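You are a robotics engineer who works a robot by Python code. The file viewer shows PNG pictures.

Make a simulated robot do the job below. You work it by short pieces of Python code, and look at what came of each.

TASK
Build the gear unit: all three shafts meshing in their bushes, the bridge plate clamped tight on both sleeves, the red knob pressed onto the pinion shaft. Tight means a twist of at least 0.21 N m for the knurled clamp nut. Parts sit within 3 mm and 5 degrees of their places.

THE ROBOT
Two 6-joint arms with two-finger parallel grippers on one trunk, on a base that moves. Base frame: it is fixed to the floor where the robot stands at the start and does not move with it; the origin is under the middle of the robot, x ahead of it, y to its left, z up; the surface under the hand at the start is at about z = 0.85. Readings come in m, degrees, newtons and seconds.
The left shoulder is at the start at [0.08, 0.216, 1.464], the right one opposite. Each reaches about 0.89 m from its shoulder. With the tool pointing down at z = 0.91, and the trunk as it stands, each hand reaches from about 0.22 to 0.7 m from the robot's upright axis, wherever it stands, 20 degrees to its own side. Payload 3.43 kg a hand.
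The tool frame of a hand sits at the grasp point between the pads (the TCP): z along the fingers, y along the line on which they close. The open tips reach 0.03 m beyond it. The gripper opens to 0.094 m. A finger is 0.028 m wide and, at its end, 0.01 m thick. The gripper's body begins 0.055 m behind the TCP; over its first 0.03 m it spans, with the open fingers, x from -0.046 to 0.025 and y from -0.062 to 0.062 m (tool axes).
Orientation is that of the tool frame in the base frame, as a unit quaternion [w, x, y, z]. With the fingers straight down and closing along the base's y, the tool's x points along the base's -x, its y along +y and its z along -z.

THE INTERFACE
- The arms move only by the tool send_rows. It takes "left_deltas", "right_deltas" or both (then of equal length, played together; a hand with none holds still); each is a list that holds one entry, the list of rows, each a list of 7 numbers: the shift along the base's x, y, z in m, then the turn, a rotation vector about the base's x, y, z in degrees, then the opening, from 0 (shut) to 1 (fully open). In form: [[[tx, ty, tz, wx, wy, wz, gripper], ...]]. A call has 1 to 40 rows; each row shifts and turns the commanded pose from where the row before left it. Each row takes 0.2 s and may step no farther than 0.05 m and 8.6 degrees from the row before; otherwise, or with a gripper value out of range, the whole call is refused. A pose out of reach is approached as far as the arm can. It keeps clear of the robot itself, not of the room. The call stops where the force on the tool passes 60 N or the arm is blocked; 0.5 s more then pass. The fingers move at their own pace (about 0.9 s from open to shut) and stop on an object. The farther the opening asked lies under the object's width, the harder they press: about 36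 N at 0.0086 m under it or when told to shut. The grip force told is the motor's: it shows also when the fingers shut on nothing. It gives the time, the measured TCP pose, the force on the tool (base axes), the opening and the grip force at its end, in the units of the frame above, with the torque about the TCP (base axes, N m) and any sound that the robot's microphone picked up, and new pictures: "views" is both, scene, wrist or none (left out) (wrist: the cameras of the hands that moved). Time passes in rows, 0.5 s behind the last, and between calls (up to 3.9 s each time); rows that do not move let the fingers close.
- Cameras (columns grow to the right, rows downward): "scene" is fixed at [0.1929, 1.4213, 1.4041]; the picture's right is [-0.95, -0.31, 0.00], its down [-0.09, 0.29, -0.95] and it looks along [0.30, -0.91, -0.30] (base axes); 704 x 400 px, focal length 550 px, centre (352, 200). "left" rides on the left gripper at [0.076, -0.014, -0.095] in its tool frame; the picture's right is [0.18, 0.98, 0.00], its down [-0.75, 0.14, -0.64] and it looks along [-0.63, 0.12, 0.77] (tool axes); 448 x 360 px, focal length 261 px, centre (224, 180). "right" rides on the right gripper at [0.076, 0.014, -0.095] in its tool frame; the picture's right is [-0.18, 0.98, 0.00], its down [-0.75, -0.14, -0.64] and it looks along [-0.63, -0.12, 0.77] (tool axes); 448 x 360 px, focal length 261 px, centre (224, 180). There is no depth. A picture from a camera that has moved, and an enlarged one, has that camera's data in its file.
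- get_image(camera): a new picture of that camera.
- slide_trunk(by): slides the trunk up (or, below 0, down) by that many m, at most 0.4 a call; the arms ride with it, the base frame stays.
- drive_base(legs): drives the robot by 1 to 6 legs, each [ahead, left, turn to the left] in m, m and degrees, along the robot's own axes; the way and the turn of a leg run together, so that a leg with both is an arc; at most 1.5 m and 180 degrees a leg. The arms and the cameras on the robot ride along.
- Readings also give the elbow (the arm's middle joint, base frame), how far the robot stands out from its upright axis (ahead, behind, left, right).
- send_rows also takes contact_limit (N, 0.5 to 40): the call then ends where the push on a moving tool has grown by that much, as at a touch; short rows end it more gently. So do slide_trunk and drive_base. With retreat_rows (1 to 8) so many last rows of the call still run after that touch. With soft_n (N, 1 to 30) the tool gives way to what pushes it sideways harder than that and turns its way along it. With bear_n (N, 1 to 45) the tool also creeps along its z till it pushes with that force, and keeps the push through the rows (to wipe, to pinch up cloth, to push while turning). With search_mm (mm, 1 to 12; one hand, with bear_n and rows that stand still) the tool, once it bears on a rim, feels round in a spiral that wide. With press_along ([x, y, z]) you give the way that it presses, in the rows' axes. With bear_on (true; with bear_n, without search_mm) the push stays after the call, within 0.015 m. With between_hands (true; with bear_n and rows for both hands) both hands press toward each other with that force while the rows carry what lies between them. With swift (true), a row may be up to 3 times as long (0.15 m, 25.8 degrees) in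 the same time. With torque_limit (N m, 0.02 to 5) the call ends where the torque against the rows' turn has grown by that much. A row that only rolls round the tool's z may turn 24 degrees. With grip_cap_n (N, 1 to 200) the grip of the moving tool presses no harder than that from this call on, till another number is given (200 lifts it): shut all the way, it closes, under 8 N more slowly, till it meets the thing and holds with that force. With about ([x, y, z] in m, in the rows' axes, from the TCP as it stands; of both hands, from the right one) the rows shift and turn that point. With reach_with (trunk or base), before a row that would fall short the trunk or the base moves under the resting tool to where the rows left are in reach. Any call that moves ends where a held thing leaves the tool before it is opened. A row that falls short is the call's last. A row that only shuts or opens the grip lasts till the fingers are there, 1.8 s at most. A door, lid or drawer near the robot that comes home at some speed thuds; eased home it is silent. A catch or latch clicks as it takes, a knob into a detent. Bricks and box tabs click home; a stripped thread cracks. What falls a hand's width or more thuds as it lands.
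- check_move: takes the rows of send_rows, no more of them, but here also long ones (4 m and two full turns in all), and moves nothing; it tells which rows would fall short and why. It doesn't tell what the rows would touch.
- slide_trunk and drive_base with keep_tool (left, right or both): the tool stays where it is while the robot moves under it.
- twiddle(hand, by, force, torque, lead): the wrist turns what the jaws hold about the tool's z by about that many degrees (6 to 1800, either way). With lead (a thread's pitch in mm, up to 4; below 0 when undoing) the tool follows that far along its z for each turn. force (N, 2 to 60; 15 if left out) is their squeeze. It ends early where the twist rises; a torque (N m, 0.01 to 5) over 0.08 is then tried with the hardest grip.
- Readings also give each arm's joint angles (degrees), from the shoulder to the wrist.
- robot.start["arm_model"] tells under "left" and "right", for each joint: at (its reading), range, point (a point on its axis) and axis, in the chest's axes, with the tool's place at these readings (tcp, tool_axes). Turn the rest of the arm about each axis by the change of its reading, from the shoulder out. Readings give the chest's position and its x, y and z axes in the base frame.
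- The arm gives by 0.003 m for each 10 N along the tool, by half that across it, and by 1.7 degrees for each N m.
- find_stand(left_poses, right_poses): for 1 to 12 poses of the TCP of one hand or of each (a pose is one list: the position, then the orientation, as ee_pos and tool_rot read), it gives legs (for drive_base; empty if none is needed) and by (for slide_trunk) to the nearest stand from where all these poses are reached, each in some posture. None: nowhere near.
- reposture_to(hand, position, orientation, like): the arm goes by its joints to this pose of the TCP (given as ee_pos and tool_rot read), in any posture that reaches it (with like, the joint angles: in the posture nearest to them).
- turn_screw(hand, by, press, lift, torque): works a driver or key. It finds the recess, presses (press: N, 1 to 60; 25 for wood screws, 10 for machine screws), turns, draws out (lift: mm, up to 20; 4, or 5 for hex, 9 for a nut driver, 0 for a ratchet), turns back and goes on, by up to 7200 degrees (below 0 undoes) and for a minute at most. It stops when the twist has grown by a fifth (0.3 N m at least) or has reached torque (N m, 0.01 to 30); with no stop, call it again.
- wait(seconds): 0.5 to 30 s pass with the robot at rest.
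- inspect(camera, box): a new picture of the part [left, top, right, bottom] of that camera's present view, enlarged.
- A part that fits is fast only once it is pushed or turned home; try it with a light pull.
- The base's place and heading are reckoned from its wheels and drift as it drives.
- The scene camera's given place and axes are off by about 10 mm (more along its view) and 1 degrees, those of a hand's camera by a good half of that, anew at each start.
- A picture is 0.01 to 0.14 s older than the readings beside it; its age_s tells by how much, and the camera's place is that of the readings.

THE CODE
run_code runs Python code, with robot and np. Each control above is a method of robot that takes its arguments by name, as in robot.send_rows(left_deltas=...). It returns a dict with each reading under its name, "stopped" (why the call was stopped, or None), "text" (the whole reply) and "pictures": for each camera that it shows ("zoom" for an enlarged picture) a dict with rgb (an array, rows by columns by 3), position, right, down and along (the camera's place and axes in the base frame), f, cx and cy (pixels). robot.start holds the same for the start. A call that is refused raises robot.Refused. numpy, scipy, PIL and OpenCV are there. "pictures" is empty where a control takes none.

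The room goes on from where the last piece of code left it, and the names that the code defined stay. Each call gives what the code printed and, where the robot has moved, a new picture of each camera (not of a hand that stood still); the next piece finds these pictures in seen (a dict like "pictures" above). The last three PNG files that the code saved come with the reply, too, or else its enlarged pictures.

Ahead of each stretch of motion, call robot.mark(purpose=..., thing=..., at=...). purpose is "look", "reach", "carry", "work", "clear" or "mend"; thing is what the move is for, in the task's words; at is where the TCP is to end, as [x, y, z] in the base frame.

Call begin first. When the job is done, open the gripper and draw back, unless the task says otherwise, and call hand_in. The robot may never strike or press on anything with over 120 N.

Request:
begin()

```text
The code runs in /workdir/runs/start0.
time_s: 0.0
left_ee_pos: [0.5584, 0.1973, 0.9986]
left_tool_rot: [0.0, 0.0, 1.0, -0.001]
left_wrist_force: [-0.3, -0.1, -1.5]
left_wrist_torque: [0.01, -0.04, 0.03]
left_width: 0.094
left_finger_force: 0.0
left_joint angles: [-2.2, 21.3, 0.0, 87.1, 0.0, -108.5, 2.2]
left_elbow: [0.2436, 0.2096, 1.1404]
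right_ee_pos: [0.4264, -0.1745, 0.998]
right_tool_rot: [0.001, 0.0, 1.0, 0.0]
right_wrist_force: [-0.3, 0.1, 0.7]
right_wrist_torque: [-0.01, 0.01, -0.01]
right_width: 0.0943
right_finger_force: 0.1
right_joint angles: [-6.7, 1.3, 0.0, 114.0, 0.0, -115.2, 6.7]
right_elbow: [0.1224, -0.2103, 1.1003]
trunk travel left (down, up): [-0.795, 0.045]
robot x, y, heading: [-0.0009, -0.0006, 0.1]
stands out: [0.605, 0.332, 0.305, 0.304]
chest position: [0.0014, -0.0002, 1.4635]
chest axes: [[1.0, 0.0, -0.0002], [0.0, 1.0, 0.0], [0.0002, 0.0, 1.0]]
at 0 s; pictures: scene, right, left
```

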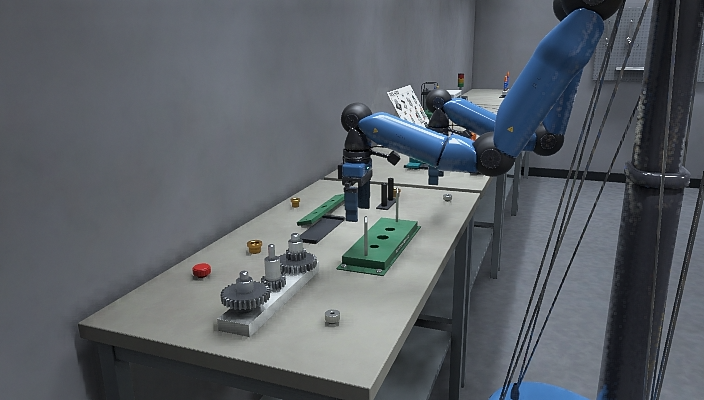

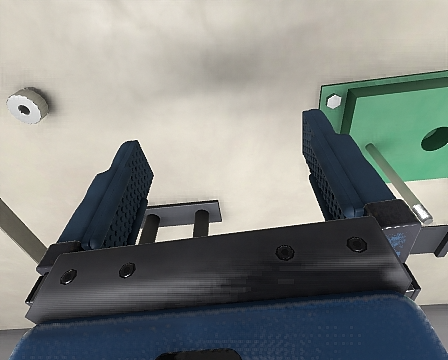

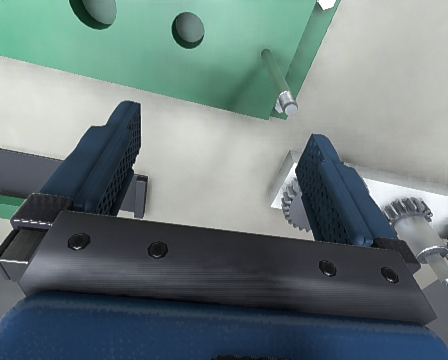

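```python
from PIL import Image
def save(p,name): Image.fromarray(p['rgb'].astype(np.uint8)).save(name)
for k,p in robot.start['pictures'].items():
    print(k,{a:(np.round(b,4) if a!='rgb' else b.shape) for a,b in p.items()})
print(robot.start.keys())
print(robot.start['arm_model'])
z1=robot.inspect(camera='scene',box=[180,220,350,345])
z2=robot.inspect(camera='scene',box=[280,165,460,285])
z3=robot.inspect(camera='scene',box=[370,70,480,190])
for z in (z1,z2,z3):
    print({a:(np.round(b,4) if a!='rgb' else b.shape) for a,b in z['pictures']['zoom'].items()})
```

```text
scene {'position': array([0.1929, 1.4213, 1.4041]), 'right': array([-0.95  , -0.3123,  0.    ]), 'down': array([-0.0949,  0.2885, -0.9528]), 'along': array([ 0.2976, -0.9051, -0.3037]), 'f': np.float64(549.5), 'cx': np.float64(352.0), 'cy': np.float64(200.0), 'age_s': np.float64(0.056), 'rgb': (400, 704, 3)}
right {'position': array([ 0.3499, -0.1608,  1.094 ]), 'right': array([1.831e-01, 9.831e-01, 2.000e-04]), 'down': array([ 0.7534, -0.1405,  0.6424]), 'along': array([ 0.6316, -0.1174, -0.7664]), 'f': np.float64(261.4), 'cx': np.float64(224.0), 'cy': np.float64(180.0), 'age_s': np.float64(0.028), 'rgb': (360, 448, 3)}
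left {'position': array([0.4822, 0.1836, 1.0954]), 'right': array([-1.834e-01,  9.830e-01, -6.000e-04]), 'down': array([0.7536, 0.1409, 0.6421]), 'along': array([ 0.6313,  0.1173, -0.7666]), 'f': np.float64(261.4), 'cx': np.float64(224.0), 'cy': np.float64(180.0), 'age_s': np.float64(0.037), 'rgb': (360, 448, 3)}
dict_keys(['stopped', 'text', 'time_s', 'left_ee_pos', 'left_tool_rot', 'left_wrist_force', 'left_wrist_torque', 'left_width', 'left_finger_force', 'left_joint angles', 'left_elbow', 'right_ee_pos', 'right_tool_rot', 'right_wrist_force', 'right_wrist_torque', 'right_width', 'right_finger_force', 'right_joint angles', 'right_elbow', 'trunk travel left (down, up)', 'robot x, y, heading', 'stands out', 'chest position', 'chest axes', 'pictures', 'arm_model'])
{'left': {'at': [-2.17, 21.33, 0.0, 87.14, 0.0, -108.47, 2.17], 'range': [[-107.0, 107.0], [-66.0, 124.0], [0.0, 0.0], [2.0, 147.0], [-164.0, 164.0], [-115.0, 115.0], [-172.0, 172.0]], 'point': [[0.0797, 0.2156, 0.1021], [0.0797, 0.2156, 0.0002], [0.1192, 0.2141, -0.101], [0.246, 0.2093, -0.3239], [0.354, 0.2052, -0.3268], [0.5586, 0.1975, -0.2583], [0.5587, 0.1975, -0.3283]], 'axis': [[-0.0002, 0.0, 1.0], [-0.0379, -0.9993, 0.0], [0.0, 0.0, 0.0], [-0.0379, -0.9993, 0.0], [-0.9477, 0.0359, -0.317], [-0.0379, -0.9993, -0.0001], [-0.0002, -0.0001, 1.0]], 'slides': [False, False, False, False, False, False, False], 'tcp': [0.5587, 0.1975, -0.4633], 'tool_axes': [[-1.0, 0.0, -0.0002], [0.0, 1.0, 0.0001], [0.0002, 0.0001, -1.0]]}, 'right': {'at': [-6.75, 1.33, 0.0, 113.95, 0.0, -115.17, 6.74], 'range': [[-107.0, 107.0], [-66.0, 124.0], [0.0, 0.0], [2.0, 147.0], [-164.0, 164.0], [-115.0, 115.0], [-172.0, 172.0]], 'point': [[0.0797, -0.2156, 0.1021], [0.0797, -0.2156, 0.0002], [0.0822, -0.2153, -0.1085], [0.1249, -0.2103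, -0.3612], [0.2318, -0.1976, -0.3513], [0.4257, -0.1747, -0.259], [0.4259, -0.1747, -0.329]], 'axis': [[0.0002, 0.0, -1.0], [0.1175, -0.9931, 0.0], [0.0, 0.0, 0.0], [0.1175, -0.9931, 0.0], [0.8978, 0.1062, 0.4273], [0.1175, -0.9931, 0.0001], [0.0023, 0.0002, -1.0]], 'slides': [False, False, False, False, False, False, False], 'tcp': [0.4262, -0.1747, -0.464], 'tool_axes': [[-1.0, 0.0, -0.0023], [0.0, 1.0, 0.0002], [0.0023, 0.0002, -1.0]]}}
{'position': array([0.1929, 1.4213, 1.4041]), 'right': array([-0.95  , -0.3123,  0.    ]), 'down': array([-0.0949,  0.2885, -0.9528]), 'along': array([ 0.2976, -0.9051, -0.3037]), 'f': np.float64(1758.4), 'cx': np.float64(630.4), 'cy': np.float64(-64.0), 'age_s': np.float64(0.056), 'rgb': (400, 704, 3)}
{'position': array([0.1929, 1.4213, 1.4041]), 'right': array([-0.95  , -0.3123,  0.    ]), 'down': array([-0.0949,  0.2885, -0.9528]), 'along': array([ 0.2976, -0.9051, -0.3037]), 'f': np.float64(1831.7), 'cx': np.float64(292.0), 'cy': np.float64(116.7), 'age_s': np.float64(0.056), 'rgb': (400, 704, 3)}
{'position': array([0.1929, 1.4213, 1.4041]), 'right': array([-0.95  , -0.3123,  0.    ]), 'down': array([-0.0949,  0.2885, -0.9528]), 'along': array([ 0.2976, -0.9051, -0.3037]), 'f': np.float64(1831.7), 'cx': np.float64(108.7), 'cy': np.float64(433.3), 'age_s': np.float64(0.056), 'rgb': (400, 704, 3)}
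at 0 s; pictures: 002_zoom.png, 003_zoom.png, 004_zoom.png
```

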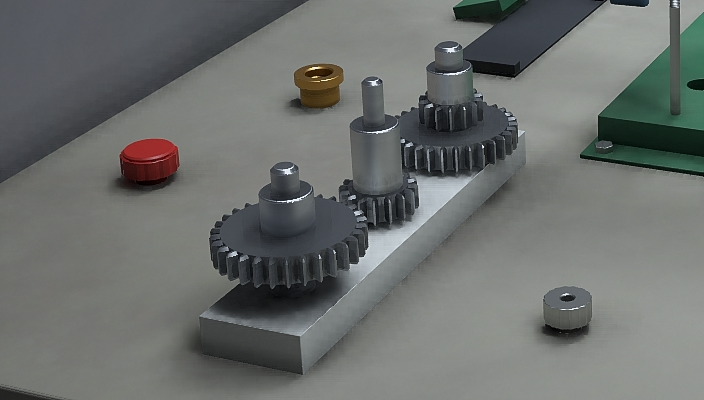

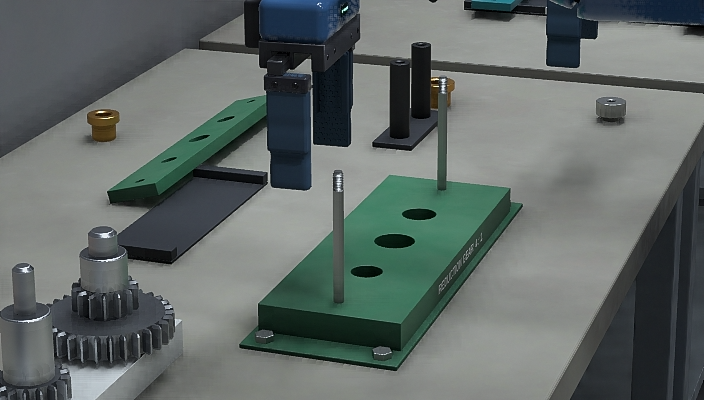

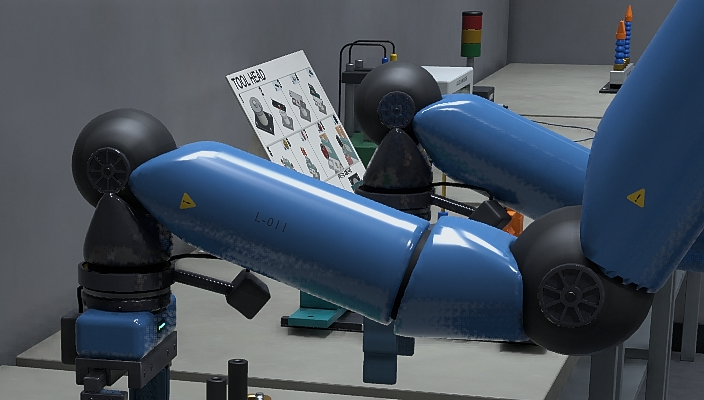

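```python
z4=robot.inspect(camera='scene',box=[280,175,385,250])
z5=robot.inspect(camera='scene',box=[350,165,465,230])
z6=robot.inspect(camera='scene',box=[325,200,435,280])
for z in (z4,z5,z6):
    print({a:(np.round(b,4) if a!='rgb' else b.shape) for a,b in z['pictures']['zoom'].items() if a in('f','cx','cy')})
```

```text
{'f': np.float64(2930.6), 'cx': np.float64(456.0), 'cy': np.float64(133.3)}
{'f': np.float64(3363.9), 'cx': np.float64(12.2), 'cy': np.float64(215.3)}
{'f': np.float64(2747.5), 'cx': np.float64(212.0), 'cy': np.float64(0.0)}
at 0 s; pictures: 005_zoom.png, 006_zoom.png, 007_zoom.png
```

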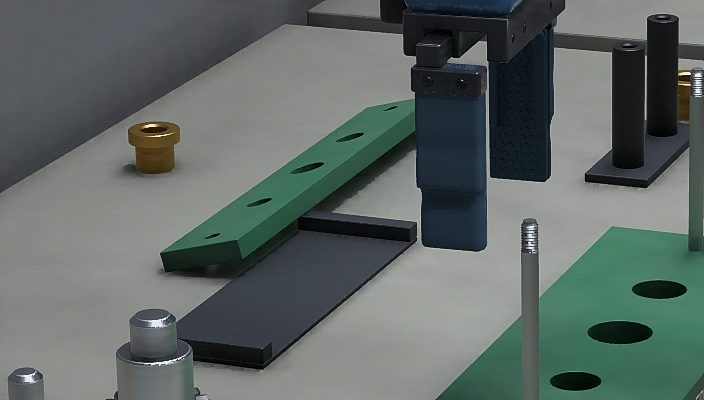

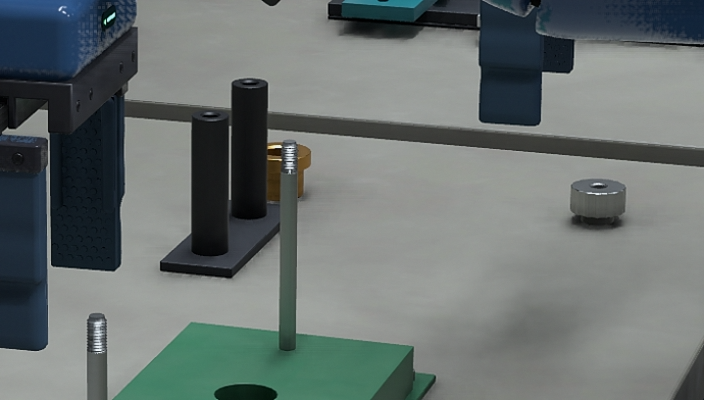

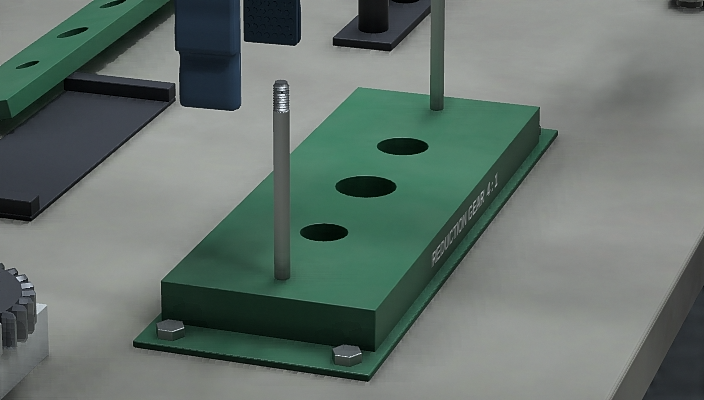

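```python
z7=robot.inspect(camera='scene',box=[212,255,322,335])
z8=robot.inspect(camera='scene',box=[230,225,340,295])
z9=robot.inspect(camera='scene',box=[180,228,290,292])
for z in (z7,z8,z9):
    print({a:(np.round(b,4) if a!='rgb' else b.shape) for a,b in z['pictures']['zoom'].items() if a in('f','cx','cy')})
```

```text
{'f': np.float64(2747.5), 'cx': np.float64(777.0), 'cy': np.float64(-275.0)}
{'f': np.float64(3140.0), 'cx': np.float64(734.9), 'cy': np.float64(-142.9)}
{'f': np.float64(3434.3), 'cx': np.float64(1083.2), 'cy': np.float64(-175.0)}
at 0 s; pictures: 008_zoom.png, 009_zoom.png, 010_zoom.png
```

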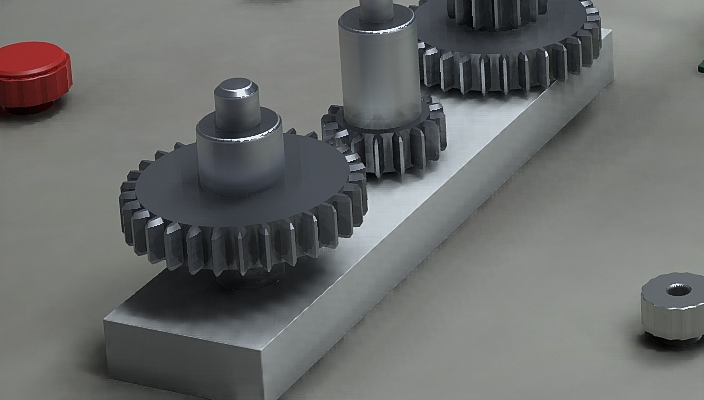

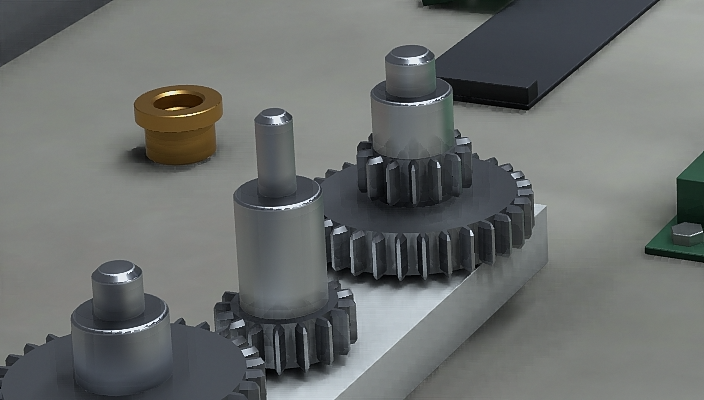

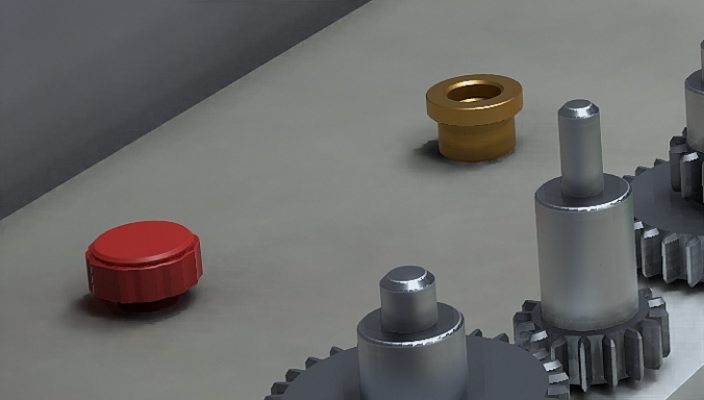

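```python
za=robot.inspect(camera='scene',box=[292,190,355,240])
zb=robot.inspect(camera='left',box=[0,120,200,280])
zc=robot.inspect(camera='right',box=[260,60,448,260])
for z in (za,zb,zc):
    print({a:(np.round(b,4) if a!='rgb' else b.shape) for a,b in z['pictures']['zoom'].items() if a in('f','cx','cy')})
def ray(p,u,v):
    d=np.array(p['along'])+np.array(p['right'])*(u-p['cx'])/p['f']+np.array(p['down'])*(v-p['cy'])/p['f']
    return np.array(p['position']),d/np.linalg.norm(d)
def hit(p,u,v,z):
    o,d=ray(p,u,v); return o+d*(z-o[2])/d[2]
def proj(p,X):
    d=np.array(X)-np.array(p['position']); a=d@p['along']
    return np.array([p['cx']+p['f']*(d@p['right'])/a,p['cy']+p['f']*(d@p['down'])/a])
def tri(*obs):
    A=np.zeros((3,3));b=np.zeros(3)
    rs=[ray(*o) for o in obs]
    for o,d in rs:
        M=np.eye(3)-np.outer(d,d);A+=M;b+=M@o
    X=np.linalg.solve(A,b)
    return X,[np.linalg.norm((np.eye(3)-np.outer(d,d))@(X-o)) for o,d in rs]
np.set_printoptions(precision=4,suppress=True,linewidth=150)
Z=lambda z:z['pictures']['zoom']
S0=robot.start['pictures']
for n,z,u,v,h in [('base corner NL',z6,134,345,.85),('base corner NR',z6,369,379,.85),('base FR',z6,557,131,.853),
  ('stud near',z6,283,277,.875),('stud far',z6,437,108,.875),('h1',z6,324,232,.875),('h2',z6,366,186,.875),('h3',z6,402,146,.875),
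  ('bush far',z4,155,168,.85),('bush near',z9,477,150,.85),('knob',z9,146,295,.85),('nut near',z1,567,325,.85),('nut far',z5,597,220,.85),
  ('sl1',z5,210,250,.853),('sl2',z5,249,213,.853),('bush3',z5,285,197,.85),('rack NL',z7,107,378,.85),('rack NR',z1,302,374,.85),('rack FR',z7,613,78,.85),
  ('trayNR',z4,263,368,.85),('trayFR',z4,416,243,.85),('plate NL',z4,165,271,.85),('plate NR',z4,242,258,.85)]:
    print(n,hit(Z(z),u,v,h))
```

```text
{'f': np.float64(4396.0), 'cx': np.float64(580.0), 'cy': np.float64(80.0)}
{'f': np.float64(585.6), 'cx': np.float64(501.8), 'cy': np.float64(135.2)}
{'f': np.float64(470.6), 'cx': np.float64(44.8), 'cy': np.float64(216.0)}
base corner NL [0.6021 0.2957 0.85  ]
base corner NR [0.4861 0.2967 0.85  ]
base FR [ 0.4672 -0.0476  0.853 ]
stud near [0.5416 0.2512 0.875 ]
stud far [ 0.528  -0.0045  0.875 ]
h1 [0.5384 0.1907 0.875 ]
h2 [0.5348 0.1236 0.875 ]
h3 [0.5317 0.0604 0.875 ]
bush far [ 0.8861 -0.1085  0.85  ]
bush near [0.8348 0.2639 0.85  ]
knob [0.8871 0.4252 0.85  ]
nut near [0.5277 0.5274 0.85  ]
nut far [ 0.4333 -0.3207  0.85  ]
sl1 [ 0.6161 -0.1967  0.853 ]
sl2 [ 0.6126 -0.265   0.853 ]
bush3 [ 0.6033 -0.3087  0.85  ]
rack NL [0.7225 0.6266 0.85  ]
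rack NR [0.6552 0.6277 0.85  ]
rack FR [0.6378 0.3168 0.85  ]
trayNR [0.707  0.1652 0.85  ]
trayFR [ 0.6942 -0.0319  0.85  ]
plate NL [0.809 0.053 0.85 ]
plate NR [0.7771 0.0209 0.85  ]
at 0 s; pictures: 011_zoom.png, 012_zoom.png, 013_zoom.png
```

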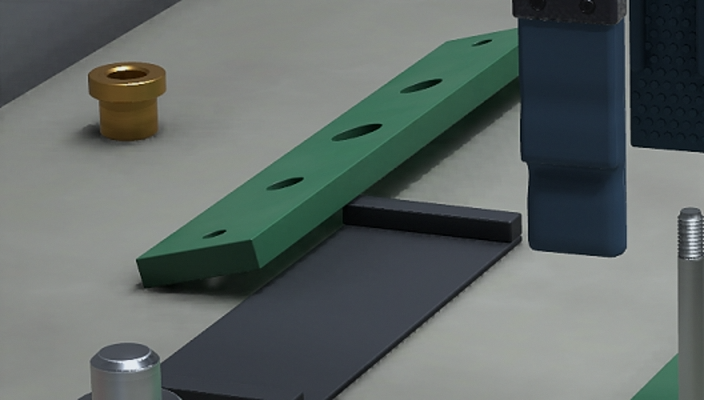

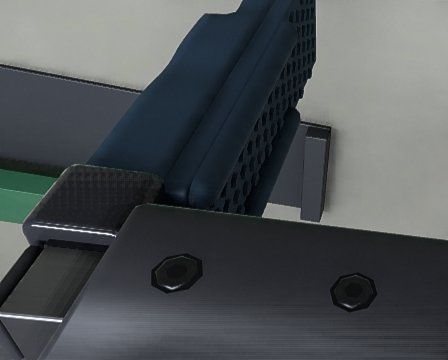

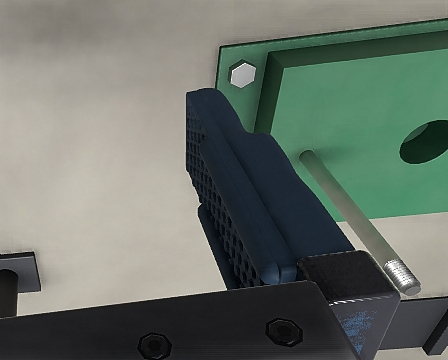

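```python
sc=S0['scene']
for n,u,v,h in [('corner NR',372,388,.85),('corner NL',79,322,.85),('FR',480,193,.85),('FL',322,179,.85)]:
    print(n,hit(sc,u,v,h))
zd=robot.inspect(camera='scene',box=[350,180,704,400])
ze=robot.inspect(camera='scene',box=[335,140,465,230])
zf=robot.inspect(camera='scene',box=[292,205,332,232])
down=[0,0,1,0]
for nm,h,p in [('bushfar','right',[.886,-.108,.88]),('bushnear','left',[.835,.264,.88]),('knob','left',[.887,.425,.88]),('plate','right',[.79,-.08,.88]),('out','left',[.69,.57,.93]),('nut','left',[.528,.527,.88]),('bush3','right',[.603,-.309,.88])]:
    r=robot.find_stand(**{h+'_poses':[p+down]})
    print(nm,r['text'])
```

```text
corner NR [0.3958 0.7017 0.85  ]
corner NL [0.9979 0.6837 0.85  ]
FR [ 0.3402 -0.444   0.85  ]
FL [ 0.9249 -0.4425  0.85  ]
bushfar legs: [[0.075, -0.075, 0.0], [0.0, 0.0, 60.0]]
by: -0.2
bushnear legs: [[0.075, 0.15, 0.0], [0.0, 0.0, -60.0]]
by: -0.2
knob legs: [[0.075, 0.225, 0.0], [0.0, 0.0, -30.0]]
by: -0.3
plate legs: [[0.075, 0.075, 0.0], [0.0, 0.0, 30.0]]
by: -0.2
out legs: [[0.075, 0.3, 0.0], [0.0, 0.0, -15.0]]
by: -0.1
nut legs: [[0.075, 0.075, 0.0]]
by: -0.1
bush3 legs: [[0.075, 0.0, 0.0]]
by: -0.1
at 0 s; pictures: scene, 014_zoom.png, 015_zoom.png, 016_zoom.png
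```

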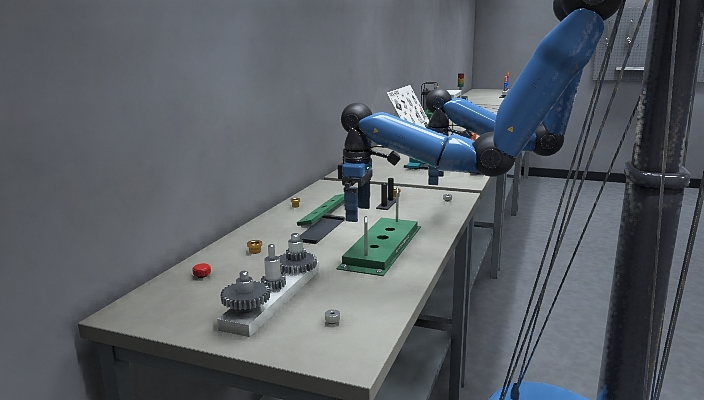

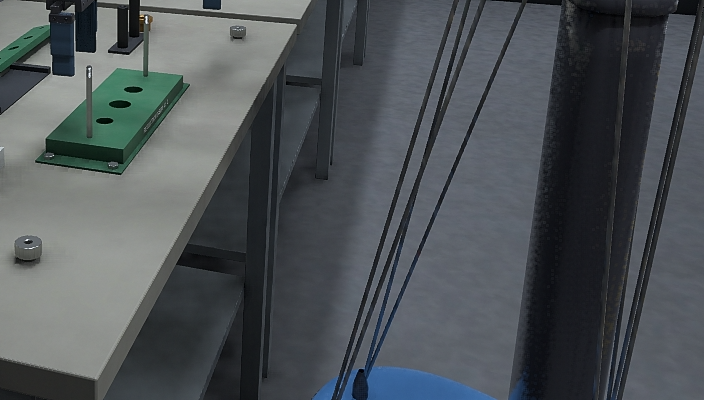

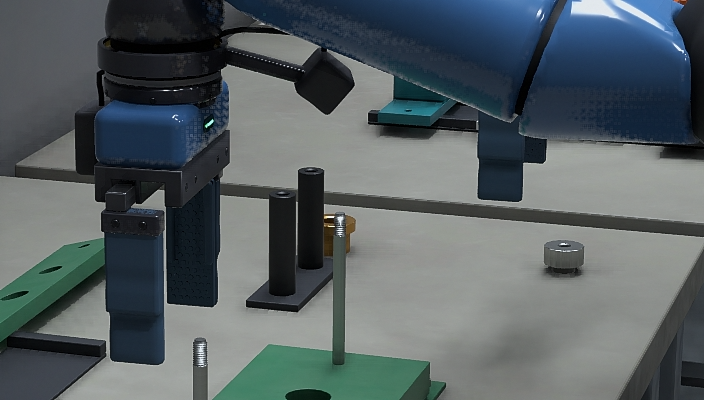

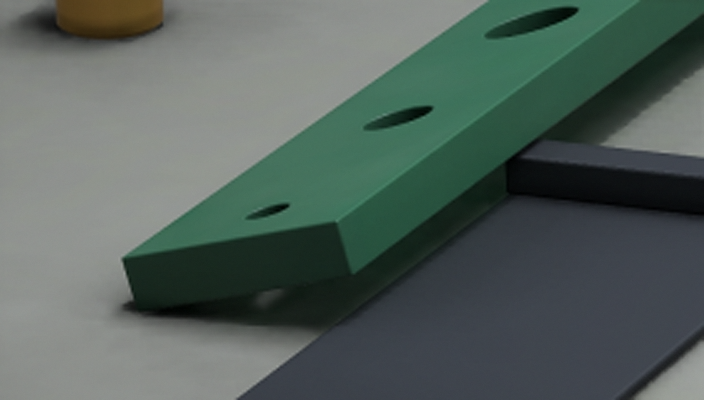

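```python
import time
E=Z(ze)
for X in [[.5724,.2543,.9686],[.5444,.2543,.9686],[.5724,.1503,.9686],[.5444,.1503,.9686],[.4404,-.1175,.968],[.4124,-.1175,.968]]:
    print(X,proj(E,X))
L,R=S0['left'],S0['right']
print('stud near top',tri((Z(z6),281,81),(L,291,110)))
print('stud near foot',tri((Z(z6),283,277),(L,266,53)))
print('h1',tri((Z(z6),324,232),(L,188,30)))
print('h2',tri((Z(z6),366,186),(L,93,8)))
print('stud far top',tri((Z(z5),289,142),(Z(zc),410,287)))
print('stud far foot',tri((Z(z6),437,108),(Z(zc),307,156)))
print('nut far top',tri((Z(z5),598,186),(R,24,110)))
print('corner',tri((Z(z6),134,343),(L,286,119)))
for nm,u,v in [('shelf',243,287)]:
    o,d=ray(Z(zd),u,v)
    for y in (-.35,-.4,-.45): print(nm,o+d*(y-o[1])/d[1])
Image.fromarray(L['rgb']).resize((1344,1080),Image.BICUBIC).save('L0.png')
Image.fromarray(R['rgb']).resize((1344,1080),Image.BICUBIC).save('R0.png')
```

```text
[0.5724, 0.2543, 0.9686] [146.073  345.9836]
[0.5444, 0.2543, 0.9686] [196.3576 351.5129]
[0.5724, 0.1503, 0.9686] [202.4127 288.1305]
[0.5444, 0.1503, 0.9686] [249.6237 292.9371]
[0.4404, -0.1175, 0.968] [513.6023 187.4014]
[0.4124, -0.1175, 0.968] [556.4096 191.066 ]
stud near top (array([0.5428, 0.2315, 0.9651]), [np.float64(0.0069757557116248), np.float64(0.006975755711625035)])
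stud near foot (array([0.5404, 0.2296, 0.864 ]), [np.float64(0.007593524106700304), np.float64(0.007593524106700345)])
h1 (array([0.5368, 0.1649, 0.8631]), [np.float64(0.008709171043647643), np.float64(0.008709171043647497)])
h2 (array([0.5346, 0.0933, 0.8625]), [np.float64(0.007947890555519707), np.float64(0.007947890555519366)])
stud far top (array([ 0.5339, -0.0338,  0.961 ]), [np.float64(0.004696472361687954), np.float64(0.004696472361687938)])
stud far foot (array([ 0.5315, -0.036 ,  0.8604]), [np.float64(0.0048408245157059715), np.float64(0.004840824515705931)])
nut far top (array([ 0.4339, -0.3789,  0.8495]), [np.float64(0.008108555735661565), np.float64(0.008108555735661539)])
corner (array([0.6043, 0.2743, 0.8382]), [np.float64(0.005991633539055815), np.float64(0.0059916335390556115)])
shelf [ 0.3994 -0.35    0.3224]
shelf [ 0.4052 -0.4     0.2919]
shelf [ 0.411  -0.45    0.2614]
at 0 s; pictures: L0.png, R0.png
```

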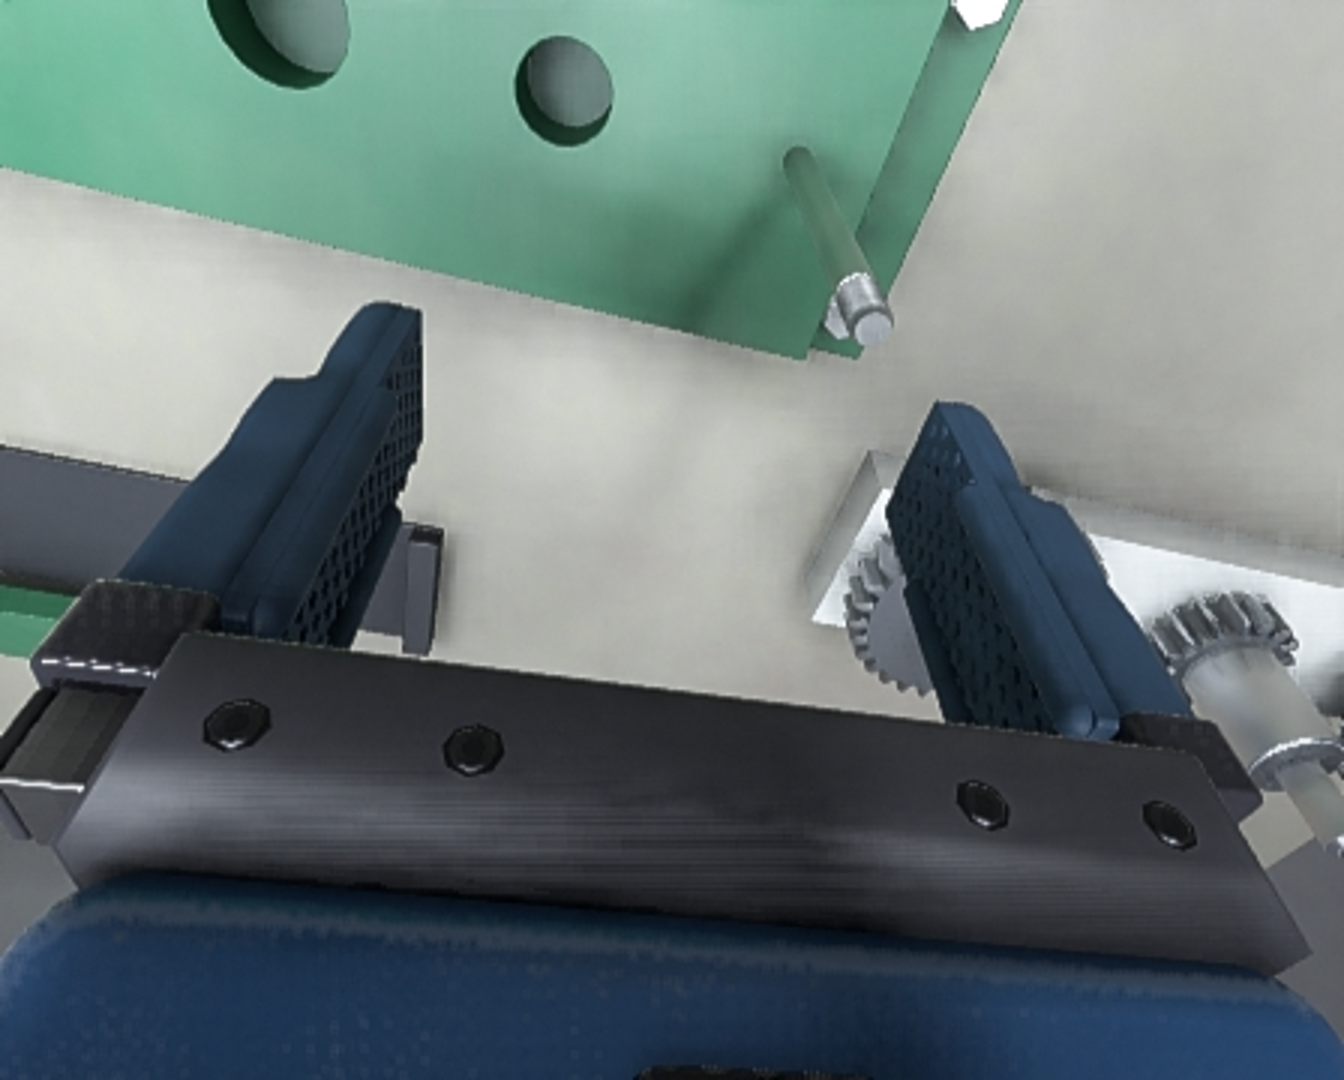

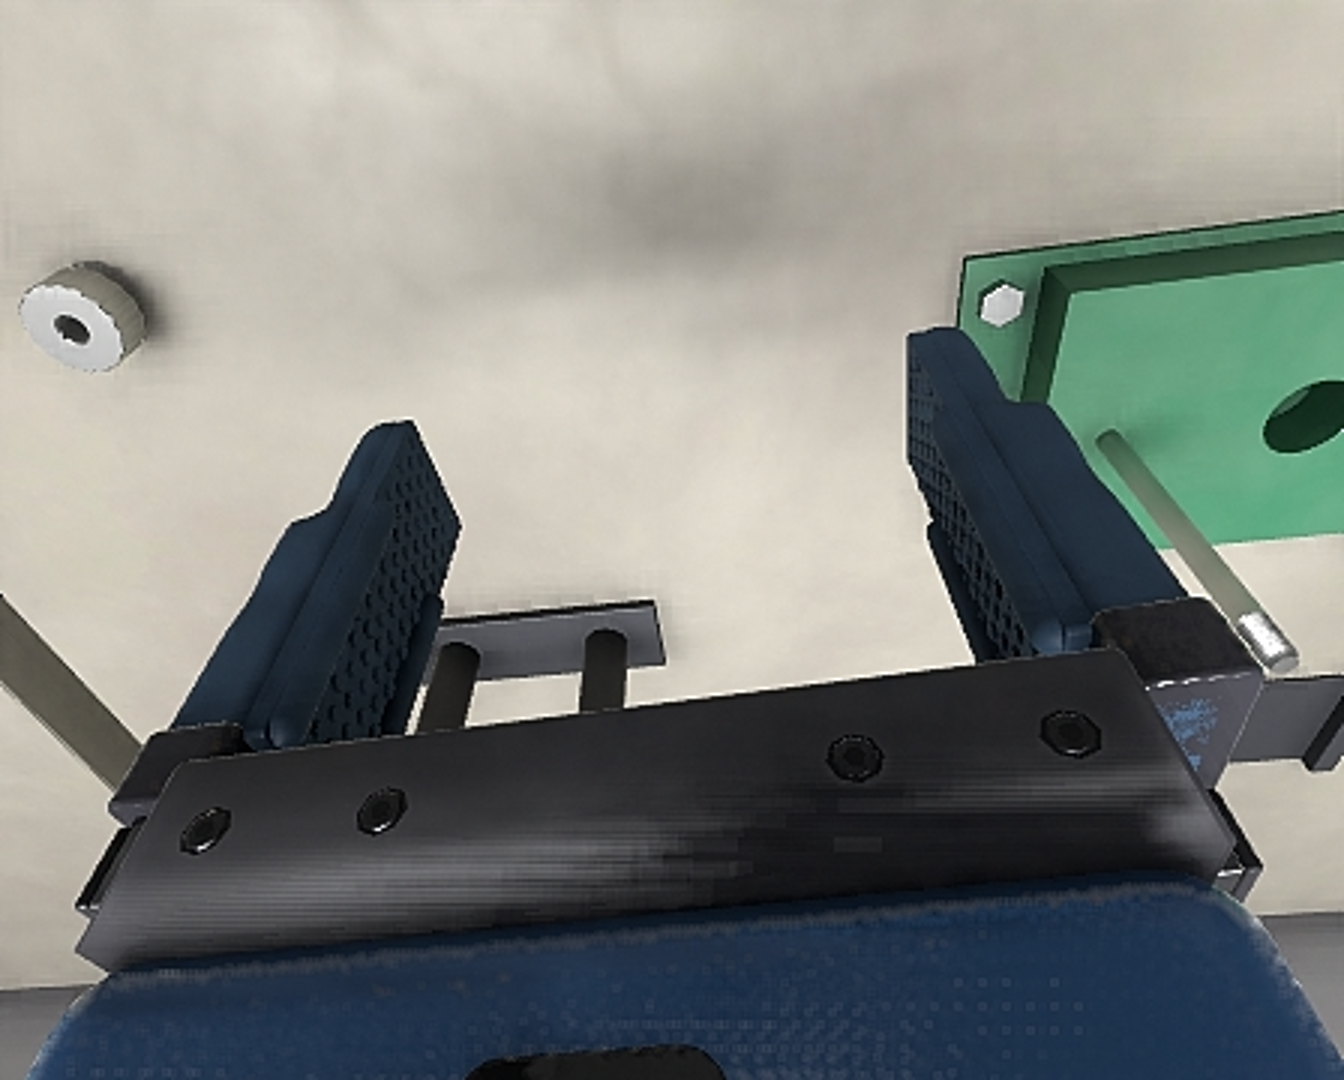

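```python
def zoom(cam,box):
    return robot.inspect(camera=cam,box=[int(b) for b in box])['pictures']['zoom']
def grid(ps,name,cols=2,marks=None):
    h=max(p['rgb'].shape[0] for p in ps);w=max(p['rgb'].shape[1] for p in ps)
    rows=(len(ps)+cols-1)//cols
    im=np.zeros((rows*h,cols*w,3),np.uint8)
    for i,p in enumerate(ps):
        a=p['rgb'];im[(i//cols)*h:(i//cols)*h+a.shape[0],(i%cols)*w:(i%cols)*w+a.shape[1]]=a
    Image.fromarray(im).save(name)
CL=[zoom('left',b) for b in ([95,92,185,164],[260,120,350,192],[60,212,180,272],[300,240,420,300])]
CR=[zoom('right',b) for b in ([90,125,180,197],[265,98,355,170],[45,240,165,300],[260,218,380,278])]
def gam(p,g=0.55):
    q=dict(p);q['rgb']=(255*(p['rgb']/255.)**g).astype(np.uint8);return q
grid([gam(p) for p in CL],'CL.png');grid([gam(p) for p in CR],'CR.png')
for p in CL+CR: print(p['f'],p['cx'],p['cy'],p['rgb'].shape)
```

```text
1301.4 642.1 438.8 (360, 448, 3)
1301.4 -179.2 299.5 (360, 448, 3)
976.0 612.3 -51.5 (360, 448, 3)
976.0 -283.7 -156.0 (360, 448, 3)
1301.4 667.0 274.6 (360, 448, 3)
1301.4 -204.1 409.0 (360, 448, 3)
976.0 668.3 -156.0 (360, 448, 3)
976.0 -134.4 -73.9 (360, 448, 3)
at 0 s; pictures: CL.png, CR.png
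```

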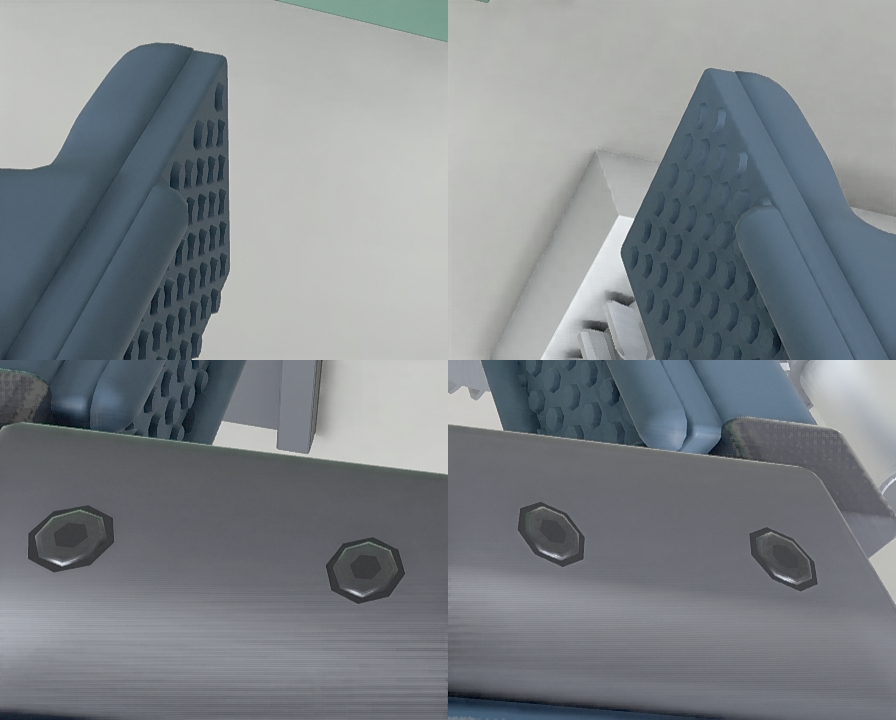

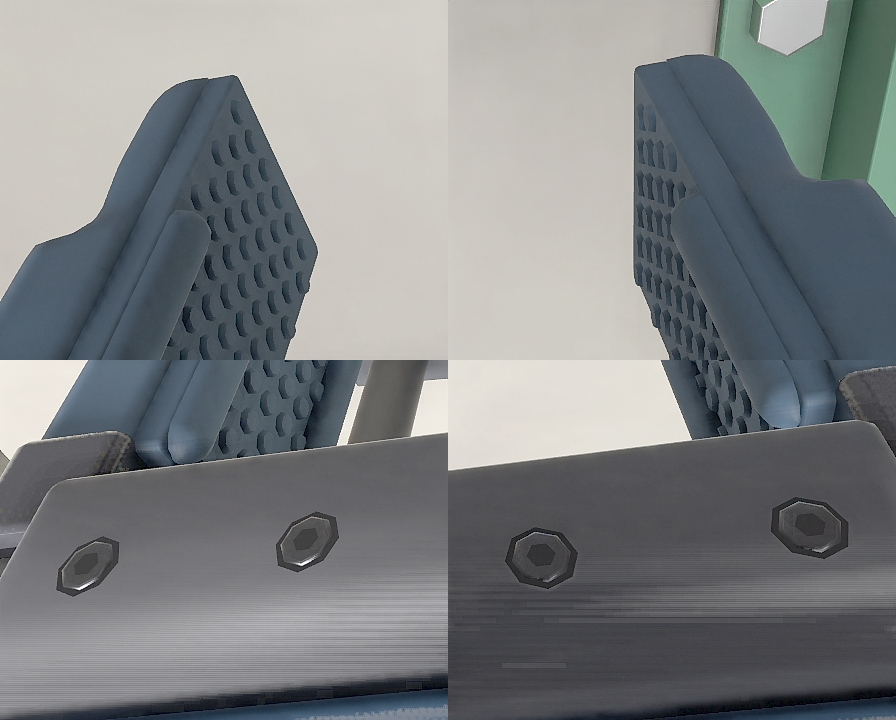

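```python
from scipy.spatial.transform import Rotation as Rot
from scipy.optimize import least_squares
def q2R(q): return Rot.from_quat([q[1],q[2],q[3],q[0]]).as_matrix()
def R2q(R):
    q=Rot.from_matrix(R).as_quat();return [float(q[3]),float(q[0]),float(q[1]),float(q[2])]
def camR(p):
    M=np.array([p['right'],p['down'],p['along']]).T
    U,_,V=np.linalg.svd(M);return U@V
ST=robot.start
for h in ('left','right'):
    Rt=q2R(ST[h+'_tool_rot']);p=S0[h]
    print(h,ST[h+'_ee_pos'],ST[h+'_tool_rot'],Rt.T@(np.array(p['position'])-ST[h+'_ee_pos']));print(Rt.T@camR(p))
print(S0['left']['position'],repr(S0['left']['right']))
```

```text
left [0.5584, 0.1973, 0.9986] [0.0, 0.0, 1.0, -0.001] [ 0.0762 -0.0139 -0.0968]
[[ 0.1834 -0.7536 -0.6313]
 [ 0.983   0.1397  0.1188]
 [-0.0014 -0.6424  0.7664]]
right [0.4264, -0.1745, 0.998] [0.001, 0.0, 1.0, 0.0] [ 0.0763  0.0137 -0.0962]
[[-0.1831 -0.7547 -0.63  ]
 [ 0.9831 -0.1405 -0.1174]
 [ 0.0001 -0.6409  0.7676]]
[0.4822 0.1836 1.0954] array([-0.1834,  0.983 , -0.0006])
at 0 s; pictures: none, as the robot has not moved
```

```python
MOUNT={}
for h in ('left','right'):
    Rt=q2R(ST[h+'_tool_rot']);p=S0[h]
    MOUNT[h]=(Rt.T@camR(p),Rt.T@(np.array(p['position'])-ST[h+'_ee_pos']))
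PRI={}  # name -> (value, sigma)
def par(n,v,s): PRI[n]=(float(v),float(s)); VAL[n]=float(v)
VAL={}
for c,st,sr in (('scene',.012,1.0),('left',.005,.55),('right',.005,.55)):
    for i in range(3): par(f'{c}_t{i}',0,st); par(f'{c}_r{i}',0,np.radians(sr))
par('wx',.014,.0005);par('fy',.047,.0007);par('zt',.03,.0005)
par('sx',.016,.02);par('sz',-.06,.02);par('sa',.04,.02);par('sb',.023,.02)
par('tz',.85,.005)
def corr(c,p,V):
    R0=camR(p);o=np.array(p['position'])
    t=np.array([V[f'{c}_t{i}'] for i in range(3)]);r=np.array([V[f'{c}_r{i}'] for i in range(3)])
    return R0@Rot.from_rotvec(r).as_matrix(),o+R0@t
def cp(c,p,V=None):
    V=V or VAL
    R,o=corr(c,p,V);q=dict(p);q.update(position=o,right=R[:,0],down=R[:,1],along=R[:,2]);return q
def toolcam(h,p):
    R,t=MOUNT[h];return dict(position=t,right=R[:,0],down=R[:,1],along=R[:,2],f=p['f'],cx=p['cx'],cy=p['cy'])
OBS=[]
def meta(p): return {k:(np.array(p[k],float) if k in('position','right','down','along') else p[k]) for k in ('position','right','down','along','f','cx','cy')}
def ob(c,p,fn,u,v,s,name=''): OBS.append((c,meta(p),fn,np.array([u,v],float),s,name))
def fc(sx,sy,h): return lambda V:np.array([sx*V['wx'],sy*(V['fy']+(0.00015 if h=='right' else 0)),V['zt']])
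def scr(sy,k): return lambda V:np.array([V['sx'],sy*V[k],V['sz']])
for h,C,d in (('left',CL,[(227,55),(230,276),(259,67),(172,253),(71,178),(365.5,210),(103.5,174),(336,199)]),('right',CR,[(236,74),(318,250),(187,67),(186,282),(88,206),(307.5,182),(93.5,198),(362,167.5)])):
    fs=[fc(1,-1,h),fc(-1,-1,h),fc(1,1,h),fc(-1,1,h),scr(-1,'sa'),scr(-1,'sb'),scr(1,'sb'),scr(1,'sa')]
    for i,(fn,uv) in enumerate(zip(fs,d)): ob(h,toolcam(h,C[i//2]),fn,*uv,3 if i<4 else 1.2,f'{h}_tool{i}')
# scene sees finger tips
def tp(pos,q,loc): 
    X=np.array(pos)+q2R(q)@np.array(loc);return lambda V:X
for loc,uv in (([-.014,.055,.03],(111,362)),([.014,.055,.03],(163,366)),([-.014,-.047,.03],(167,303)),([.014,-.047,.03],(215,307))):
    ob('scene',E,tp(ST['left_ee_pos'],ST['left_tool_rot'],loc),*uv,2.5,'scL')
for loc,uv in (([-.014,.055,.03],(479,199)),([.014,.055,.03],(521,202))):
    ob('scene',E,tp(ST['right_ee_pos'],ST['right_tool_rot'],loc),*uv,2.5,'scR')
# housing frame
par('Hx',.535,.05);par('Hy',.11,.05);par('Hw',-.04,.1);par('Hz',.025,.01);par('Sz',.12,.03)
par('s1',.128,.02);par('s2',-.128,.02);par('a1',.065,.02);par('a2',0,.02);par('a3',-.065,.02)
par('bl',.16,.03);par('bw',.05,.02);par('fl',.175,.03);par('fw',.058,.02);par('fz',.003,.002)
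def HF(V,a,b,z):
    w=V['Hw'];return np.array([V['Hx']+b*np.cos(w)-a*np.sin(w),V['Hy']+a*np.cos(w)+b*np.sin(w),V['tz']+z])
hp=lambda k,top='Hz':(lambda V:HF(V,V[k],0,V[top]))
blk=lambda sa,sb:(lambda V:HF(V,sa*V['bl'],sb*V['bw'],V['Hz']))
flg=lambda sa,sb:(lambda V:HF(V,sa*V['fl'],sb*V['fw'],V['fz']))
Z6=Z(z6)
for fn,u,v,n in [(hp('s1','Sz'),281,82,'s1t'),(hp('s1'),283,277,'s1f'),(hp('s2'),437,108,'s2f'),(hp('a1'),324,232,'h1'),(hp('a2'),366,186.5,'h2'),(hp('a3'),402.5,146,'h3'),
   (blk(1,1),161,281,'b'),(blk(1,-1),376,310,'b'),(blk(-1,1),359,88,'b'),(blk(-1,-1),540,107,'b'),(flg(1,1),133.5,342,'f'),(flg(1,-1),369,376,'f'),(flg(-1,-1),557.5,130,'f')]:
    ob('scene',Z6,fn,u,v,1.5,'sc_'+n)
ob('scene',Z(z5),hp('s2','Sz'),289,143,1.5,'sc_s2t')
for fn,u,v,n in [(hp('s1','Sz'),873,329,'s1t'),(hp('s1'),797,160,'s1f'),(hp('a1'),564,91,'h1'),(blk(1,1),806,359,'b'),(flg(1,1),858,358,'f')]:
    ob('left',L,fn,u/3,v/3,.7,'L_'+n)
for fn,u,v,n in [(hp('s2','Sz'),1283,663,'s2t'),(hp('s2'),1107,438,'s2f'),(blk(-1,-1),1070,293,'b'),(flg(-1,-1),967,259,'f')]:
    ob('right',R,fn,u/3,v/3,.7,'R_'+n)
def free(n,X,s=.1):
    for i in range(3): par(f'{n}{i}',X[i],s)
    return lambda V:np.array([V[f'{n}{i}'] for i in range(3)])
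def ontab(n,x,y,hk):
    par(n+'x',x,.1);par(n+'y',y,.1)
    return lambda V:np.array([V[n+'x'],V[n+'y'],V['tz']+V[hk]])
par('nh',.018,.005)
n2=ontab('n2',.43,-.35,'nh');ob('scene',Z(z5),n2,598,186,1.5,'n2');ob('right',R,n2,71/3,328/3,.7,'n2')
EXTRA=[lambda V:(V['s1']+V['s2'])/.0005]
def solve(verbose=True,only=None):
    keys=list(PRI) if only is None else [k for k in PRI if only(k)]
    mu=np.array([PRI[k][0] for k in keys]);sg=np.array([PRI[k][1] for k in keys])
    x0=(np.array([VAL[k] for k in keys])-mu)/sg
    R0=[camR(o[1]) for o in OBS]
    def res(x,det=False):
        V=dict(VAL);V.update(zip(keys,mu+sg*x));r=[];D=[]
        CC={c:(Rot.from_rotvec([V[f'{c}_r{i}'] for i in range(3)]).as_matrix(),np.array([V[f'{c}_t{i}'] for i in range(3)])) for c in('scene','left','right')}
        for (c,p,fn,uv,s,n),Rc in zip(OBS,R0):
            d=CC[c][0].T@(Rc.T@(fn(V)-p['position'])-CC[c][1])
            e=np.array([p['cx']+p['f']*d[0]/d[2],p['cy']+p['f']*d[1]/d[2]])-uv
            r+=list(e/s);D.append((n,e,s))
        if det: return D
        return np.concatenate([r,[f(V) for f in EXTRA],x])
    s=least_squares(res,x0,method='lm')
    VAL.update(zip(keys,mu+sg*s.x))
    global SD
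    SD=dict(zip(keys,np.sqrt(np.diag(np.linalg.inv(s.jac.T@s.jac)))*sg))
    if verbose:
        print('cost',2*s.cost,'n',2*len(OBS))
        for n,e,sg_ in res(s.x,True):
            if np.abs(e).max()>2*sg_: print('  ',n,e)
def show(*pre):
    print('  '.join(f"{k}={VAL[k]*1000:.1f}±{SD.get(k,0)*1000:.1f}" for k in VAL if not pre or k.startswith(pre)))
solve();show()
```

```text
cost 26.42749036601574 n 94
   right_tool3 [-0.4124 -6.1543]
scene_t0=7.2±4.2  scene_r0=12.5±3.0  scene_t1=8.3±4.1  scene_r1=9.6±3.1  scene_t2=1.3±7.1  scene_r2=17.6±3.0  left_t0=-1.7±0.4  left_r0=-11.5±3.2  left_t1=-0.8±0.6  left_r1=5.0±2.7  left_t2=-3.6±1.1  left_r2=-4.8±1.4  right_t0=1.2±0.4  right_r0=-4.4±3.5  right_t1=-2.0±0.6  right_r1=4.4±2.8  right_t2=-9.3±1.1  right_r2=4.4±1.4  wx=13.9±0.2  fy=47.2±0.4  zt=29.8±0.5  sx=24.6±0.8  sz=-63.2±0.9  sa=38.9±0.6  sb=21.3±0.3  tz=849.0±1.9  Hx=522.5±0.5  Hy=93.8±0.5  Hw=-63.4±2.0  Hz=25.1±1.8  Sz=125.5±1.9  s1=131.9±0.4  s2=-131.9±0.5  a1=69.1±0.8  a2=-0.0±1.8  a3=-65.8±2.0  bl=154.8±0.5  bw=54.6±0.4  fl=179.3±0.5  fw=59.6±0.5  fz=2.6±1.7  nh=19.4±2.3  n2x=414.4±1.1  n2y=-361.4±2.4
at 0 s; pictures: none, as the robot has not moved
```

```python
C=lambda z:cp('scene',Z(z))
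tz=VAL['tz']
def height(p,X,v):
    # height of the point over X whose row is v
    from scipy.optimize import brentq
    return brentq(lambda z:proj(p,[X[0],X[1],z])[1]-v,.7,1.2)
def dia(p,X,w): return w*((np.array(X)-p['position'])@p['along'])/p['f']
def centre(p,u,vfront,r,z):
    X=hit(p,u,vfront,z);d=X-p['position'];d[2]=0;return X+d/np.linalg.norm(d)*r
bS=centre(C(z4),155,174,.012,tz);print('bushS',bS,'top',height(C(z4),bS,129)-tz,dia(C(z4),bS,39),dia(C(z4),bS,52))
bL=centre(C(z9),477,161,.016,tz);print('bushL',bL,'top',height(C(z9),bL,92)-tz,dia(C(z9),bL,76),dia(C(z9),bL,96),'bore',dia(C(z9),bL,56),'flange',dia(C(z9),bL,17))
bM=centre(C(z5),283,203,.014,tz);print('bushM',bM,'top',height(C(z5),bM,150)-tz)
kn=centre(C(z9),148,311,.012,tz);print('knob',kn,'top',height(C(z9),kn,241)-tz,dia(C(z9),kn,115))
n1=centre(C(z1),568,337,.009,tz);print('nut1',n1,'top',height(C(z1),n1,297)-tz,dia(C(z1),n1,49))
for n,u,v,vt in (('sl1',210,256,116),('sl2',249,219,83)):
    s=centre(C(z5),u,v,.009,tz+.004);print(n,s,'top',height(C(z5),s,vt)-tz,dia(C(z5),s,36))
for n,z,u,v in [('rack NL',z7,107,378),('rack NR',z1,302,374),('rack FR',z7,613,78),('trayNR',z4,263,368),('trayFR',z4,416,243),('plate NL',zf,136,310),('slbaseNL',z5,161,271),('slbaseNR',z5,231,277)]:
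    X=hit(C(z),u,v,tz);print(n,X)
X=hit(C(z1),302,374,tz);print('rack h',height(C(z1),X,337)-tz)
for n,u,v in [('corner NR',372,388),('corner NL',79,322),('FR',480,193),('FL',322,179)]: print(n,hit(cp('scene',sc),u,v,tz))
Lc,Rc=cp('left',L),cp('right',R)
print('sl1 R',hit(Rc,605/3,645/3,tz+.004),'sl2 R',hit(Rc,456/3,660/3,tz+.004))
print('rack corner',hit(Lc,872/3,450/3,tz),tri((Lc,892/3,488/3),(C(z7),613,30)),hit(Lc,812/3,623/3,tz+.025))
print('pinion collar',tri((Lc,1297/3,764/3),(C(z8),278,191)))
print('tray',hit(Lc,443/3,527/3,tz+.002),hit(Rc,1340/3,680/3,tz+.01))
```

```text
bushS [ 0.8862 -0.1696  0.849 ] top 0.02529108309253081 0.024110464715465144 0.03214728628728686
bushL [0.8366 0.2194 0.849 ] top 0.024606958738975226 0.03192828765265212 0.04033046861387636 bore 0.023526106691427878 flange 0.007141853817040605
bushM [ 0.5909 -0.3626  0.849 ] top 0.026954466136860922
knob [0.8882 0.3897 0.849 ] top 0.023544927871106514 0.043611193320976335
nut1 [0.5175 0.5139 0.849 ] top 0.022345324985122317 0.030148157550991622
sl1 [ 0.6025 -0.24    0.853 ] top 0.07848228264006685 0.019184644803270753
sl2 [ 0.5981 -0.3104  0.853 ] top 0.07878397437179263 0.019857475250605636
rack NL [0.7205 0.6022 0.849 ]
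rack NR [0.6512 0.606  0.849 ]
rack FR [0.6307 0.2875 0.849 ]
trayNR [0.7009 0.127  0.849 ]
trayFR [ 0.6861 -0.0774  0.849 ]
plate NL [0.806 0.005 0.849]
slbaseNL [ 0.622  -0.2116  0.849 ]
slbaseNR [ 0.5839 -0.2112  0.849 ]
rack h 0.024513793220814817
corner NR [0.388  0.6914 0.849 ]
corner NL [1.007 0.65  0.849]
FR [ 0.3173 -0.483   0.849 ]
FL [ 0.9254 -0.5261  0.849 ]
sl1 R [ 0.6051 -0.2373  0.853 ] sl2 R [ 0.6019 -0.3088  0.853 ]
rack corner [0.6301 0.288  0.849 ] (array([0.6288, 0.2896, 0.8749]), [np.float64(0.00026500056385935763), np.float64(0.00026500056385925247)]) [0.7011 0.2832 0.874 ]
pinion collar (array([0.6746, 0.4443, 0.9392]), [np.float64(0.000902304006868323), np.float64(0.0009023040068678952)])
tray [0.6981 0.1284 0.851 ] [0.6897 0.1033 0.859 ]
at 0 s; pictures: none, as the robot has not moved
```

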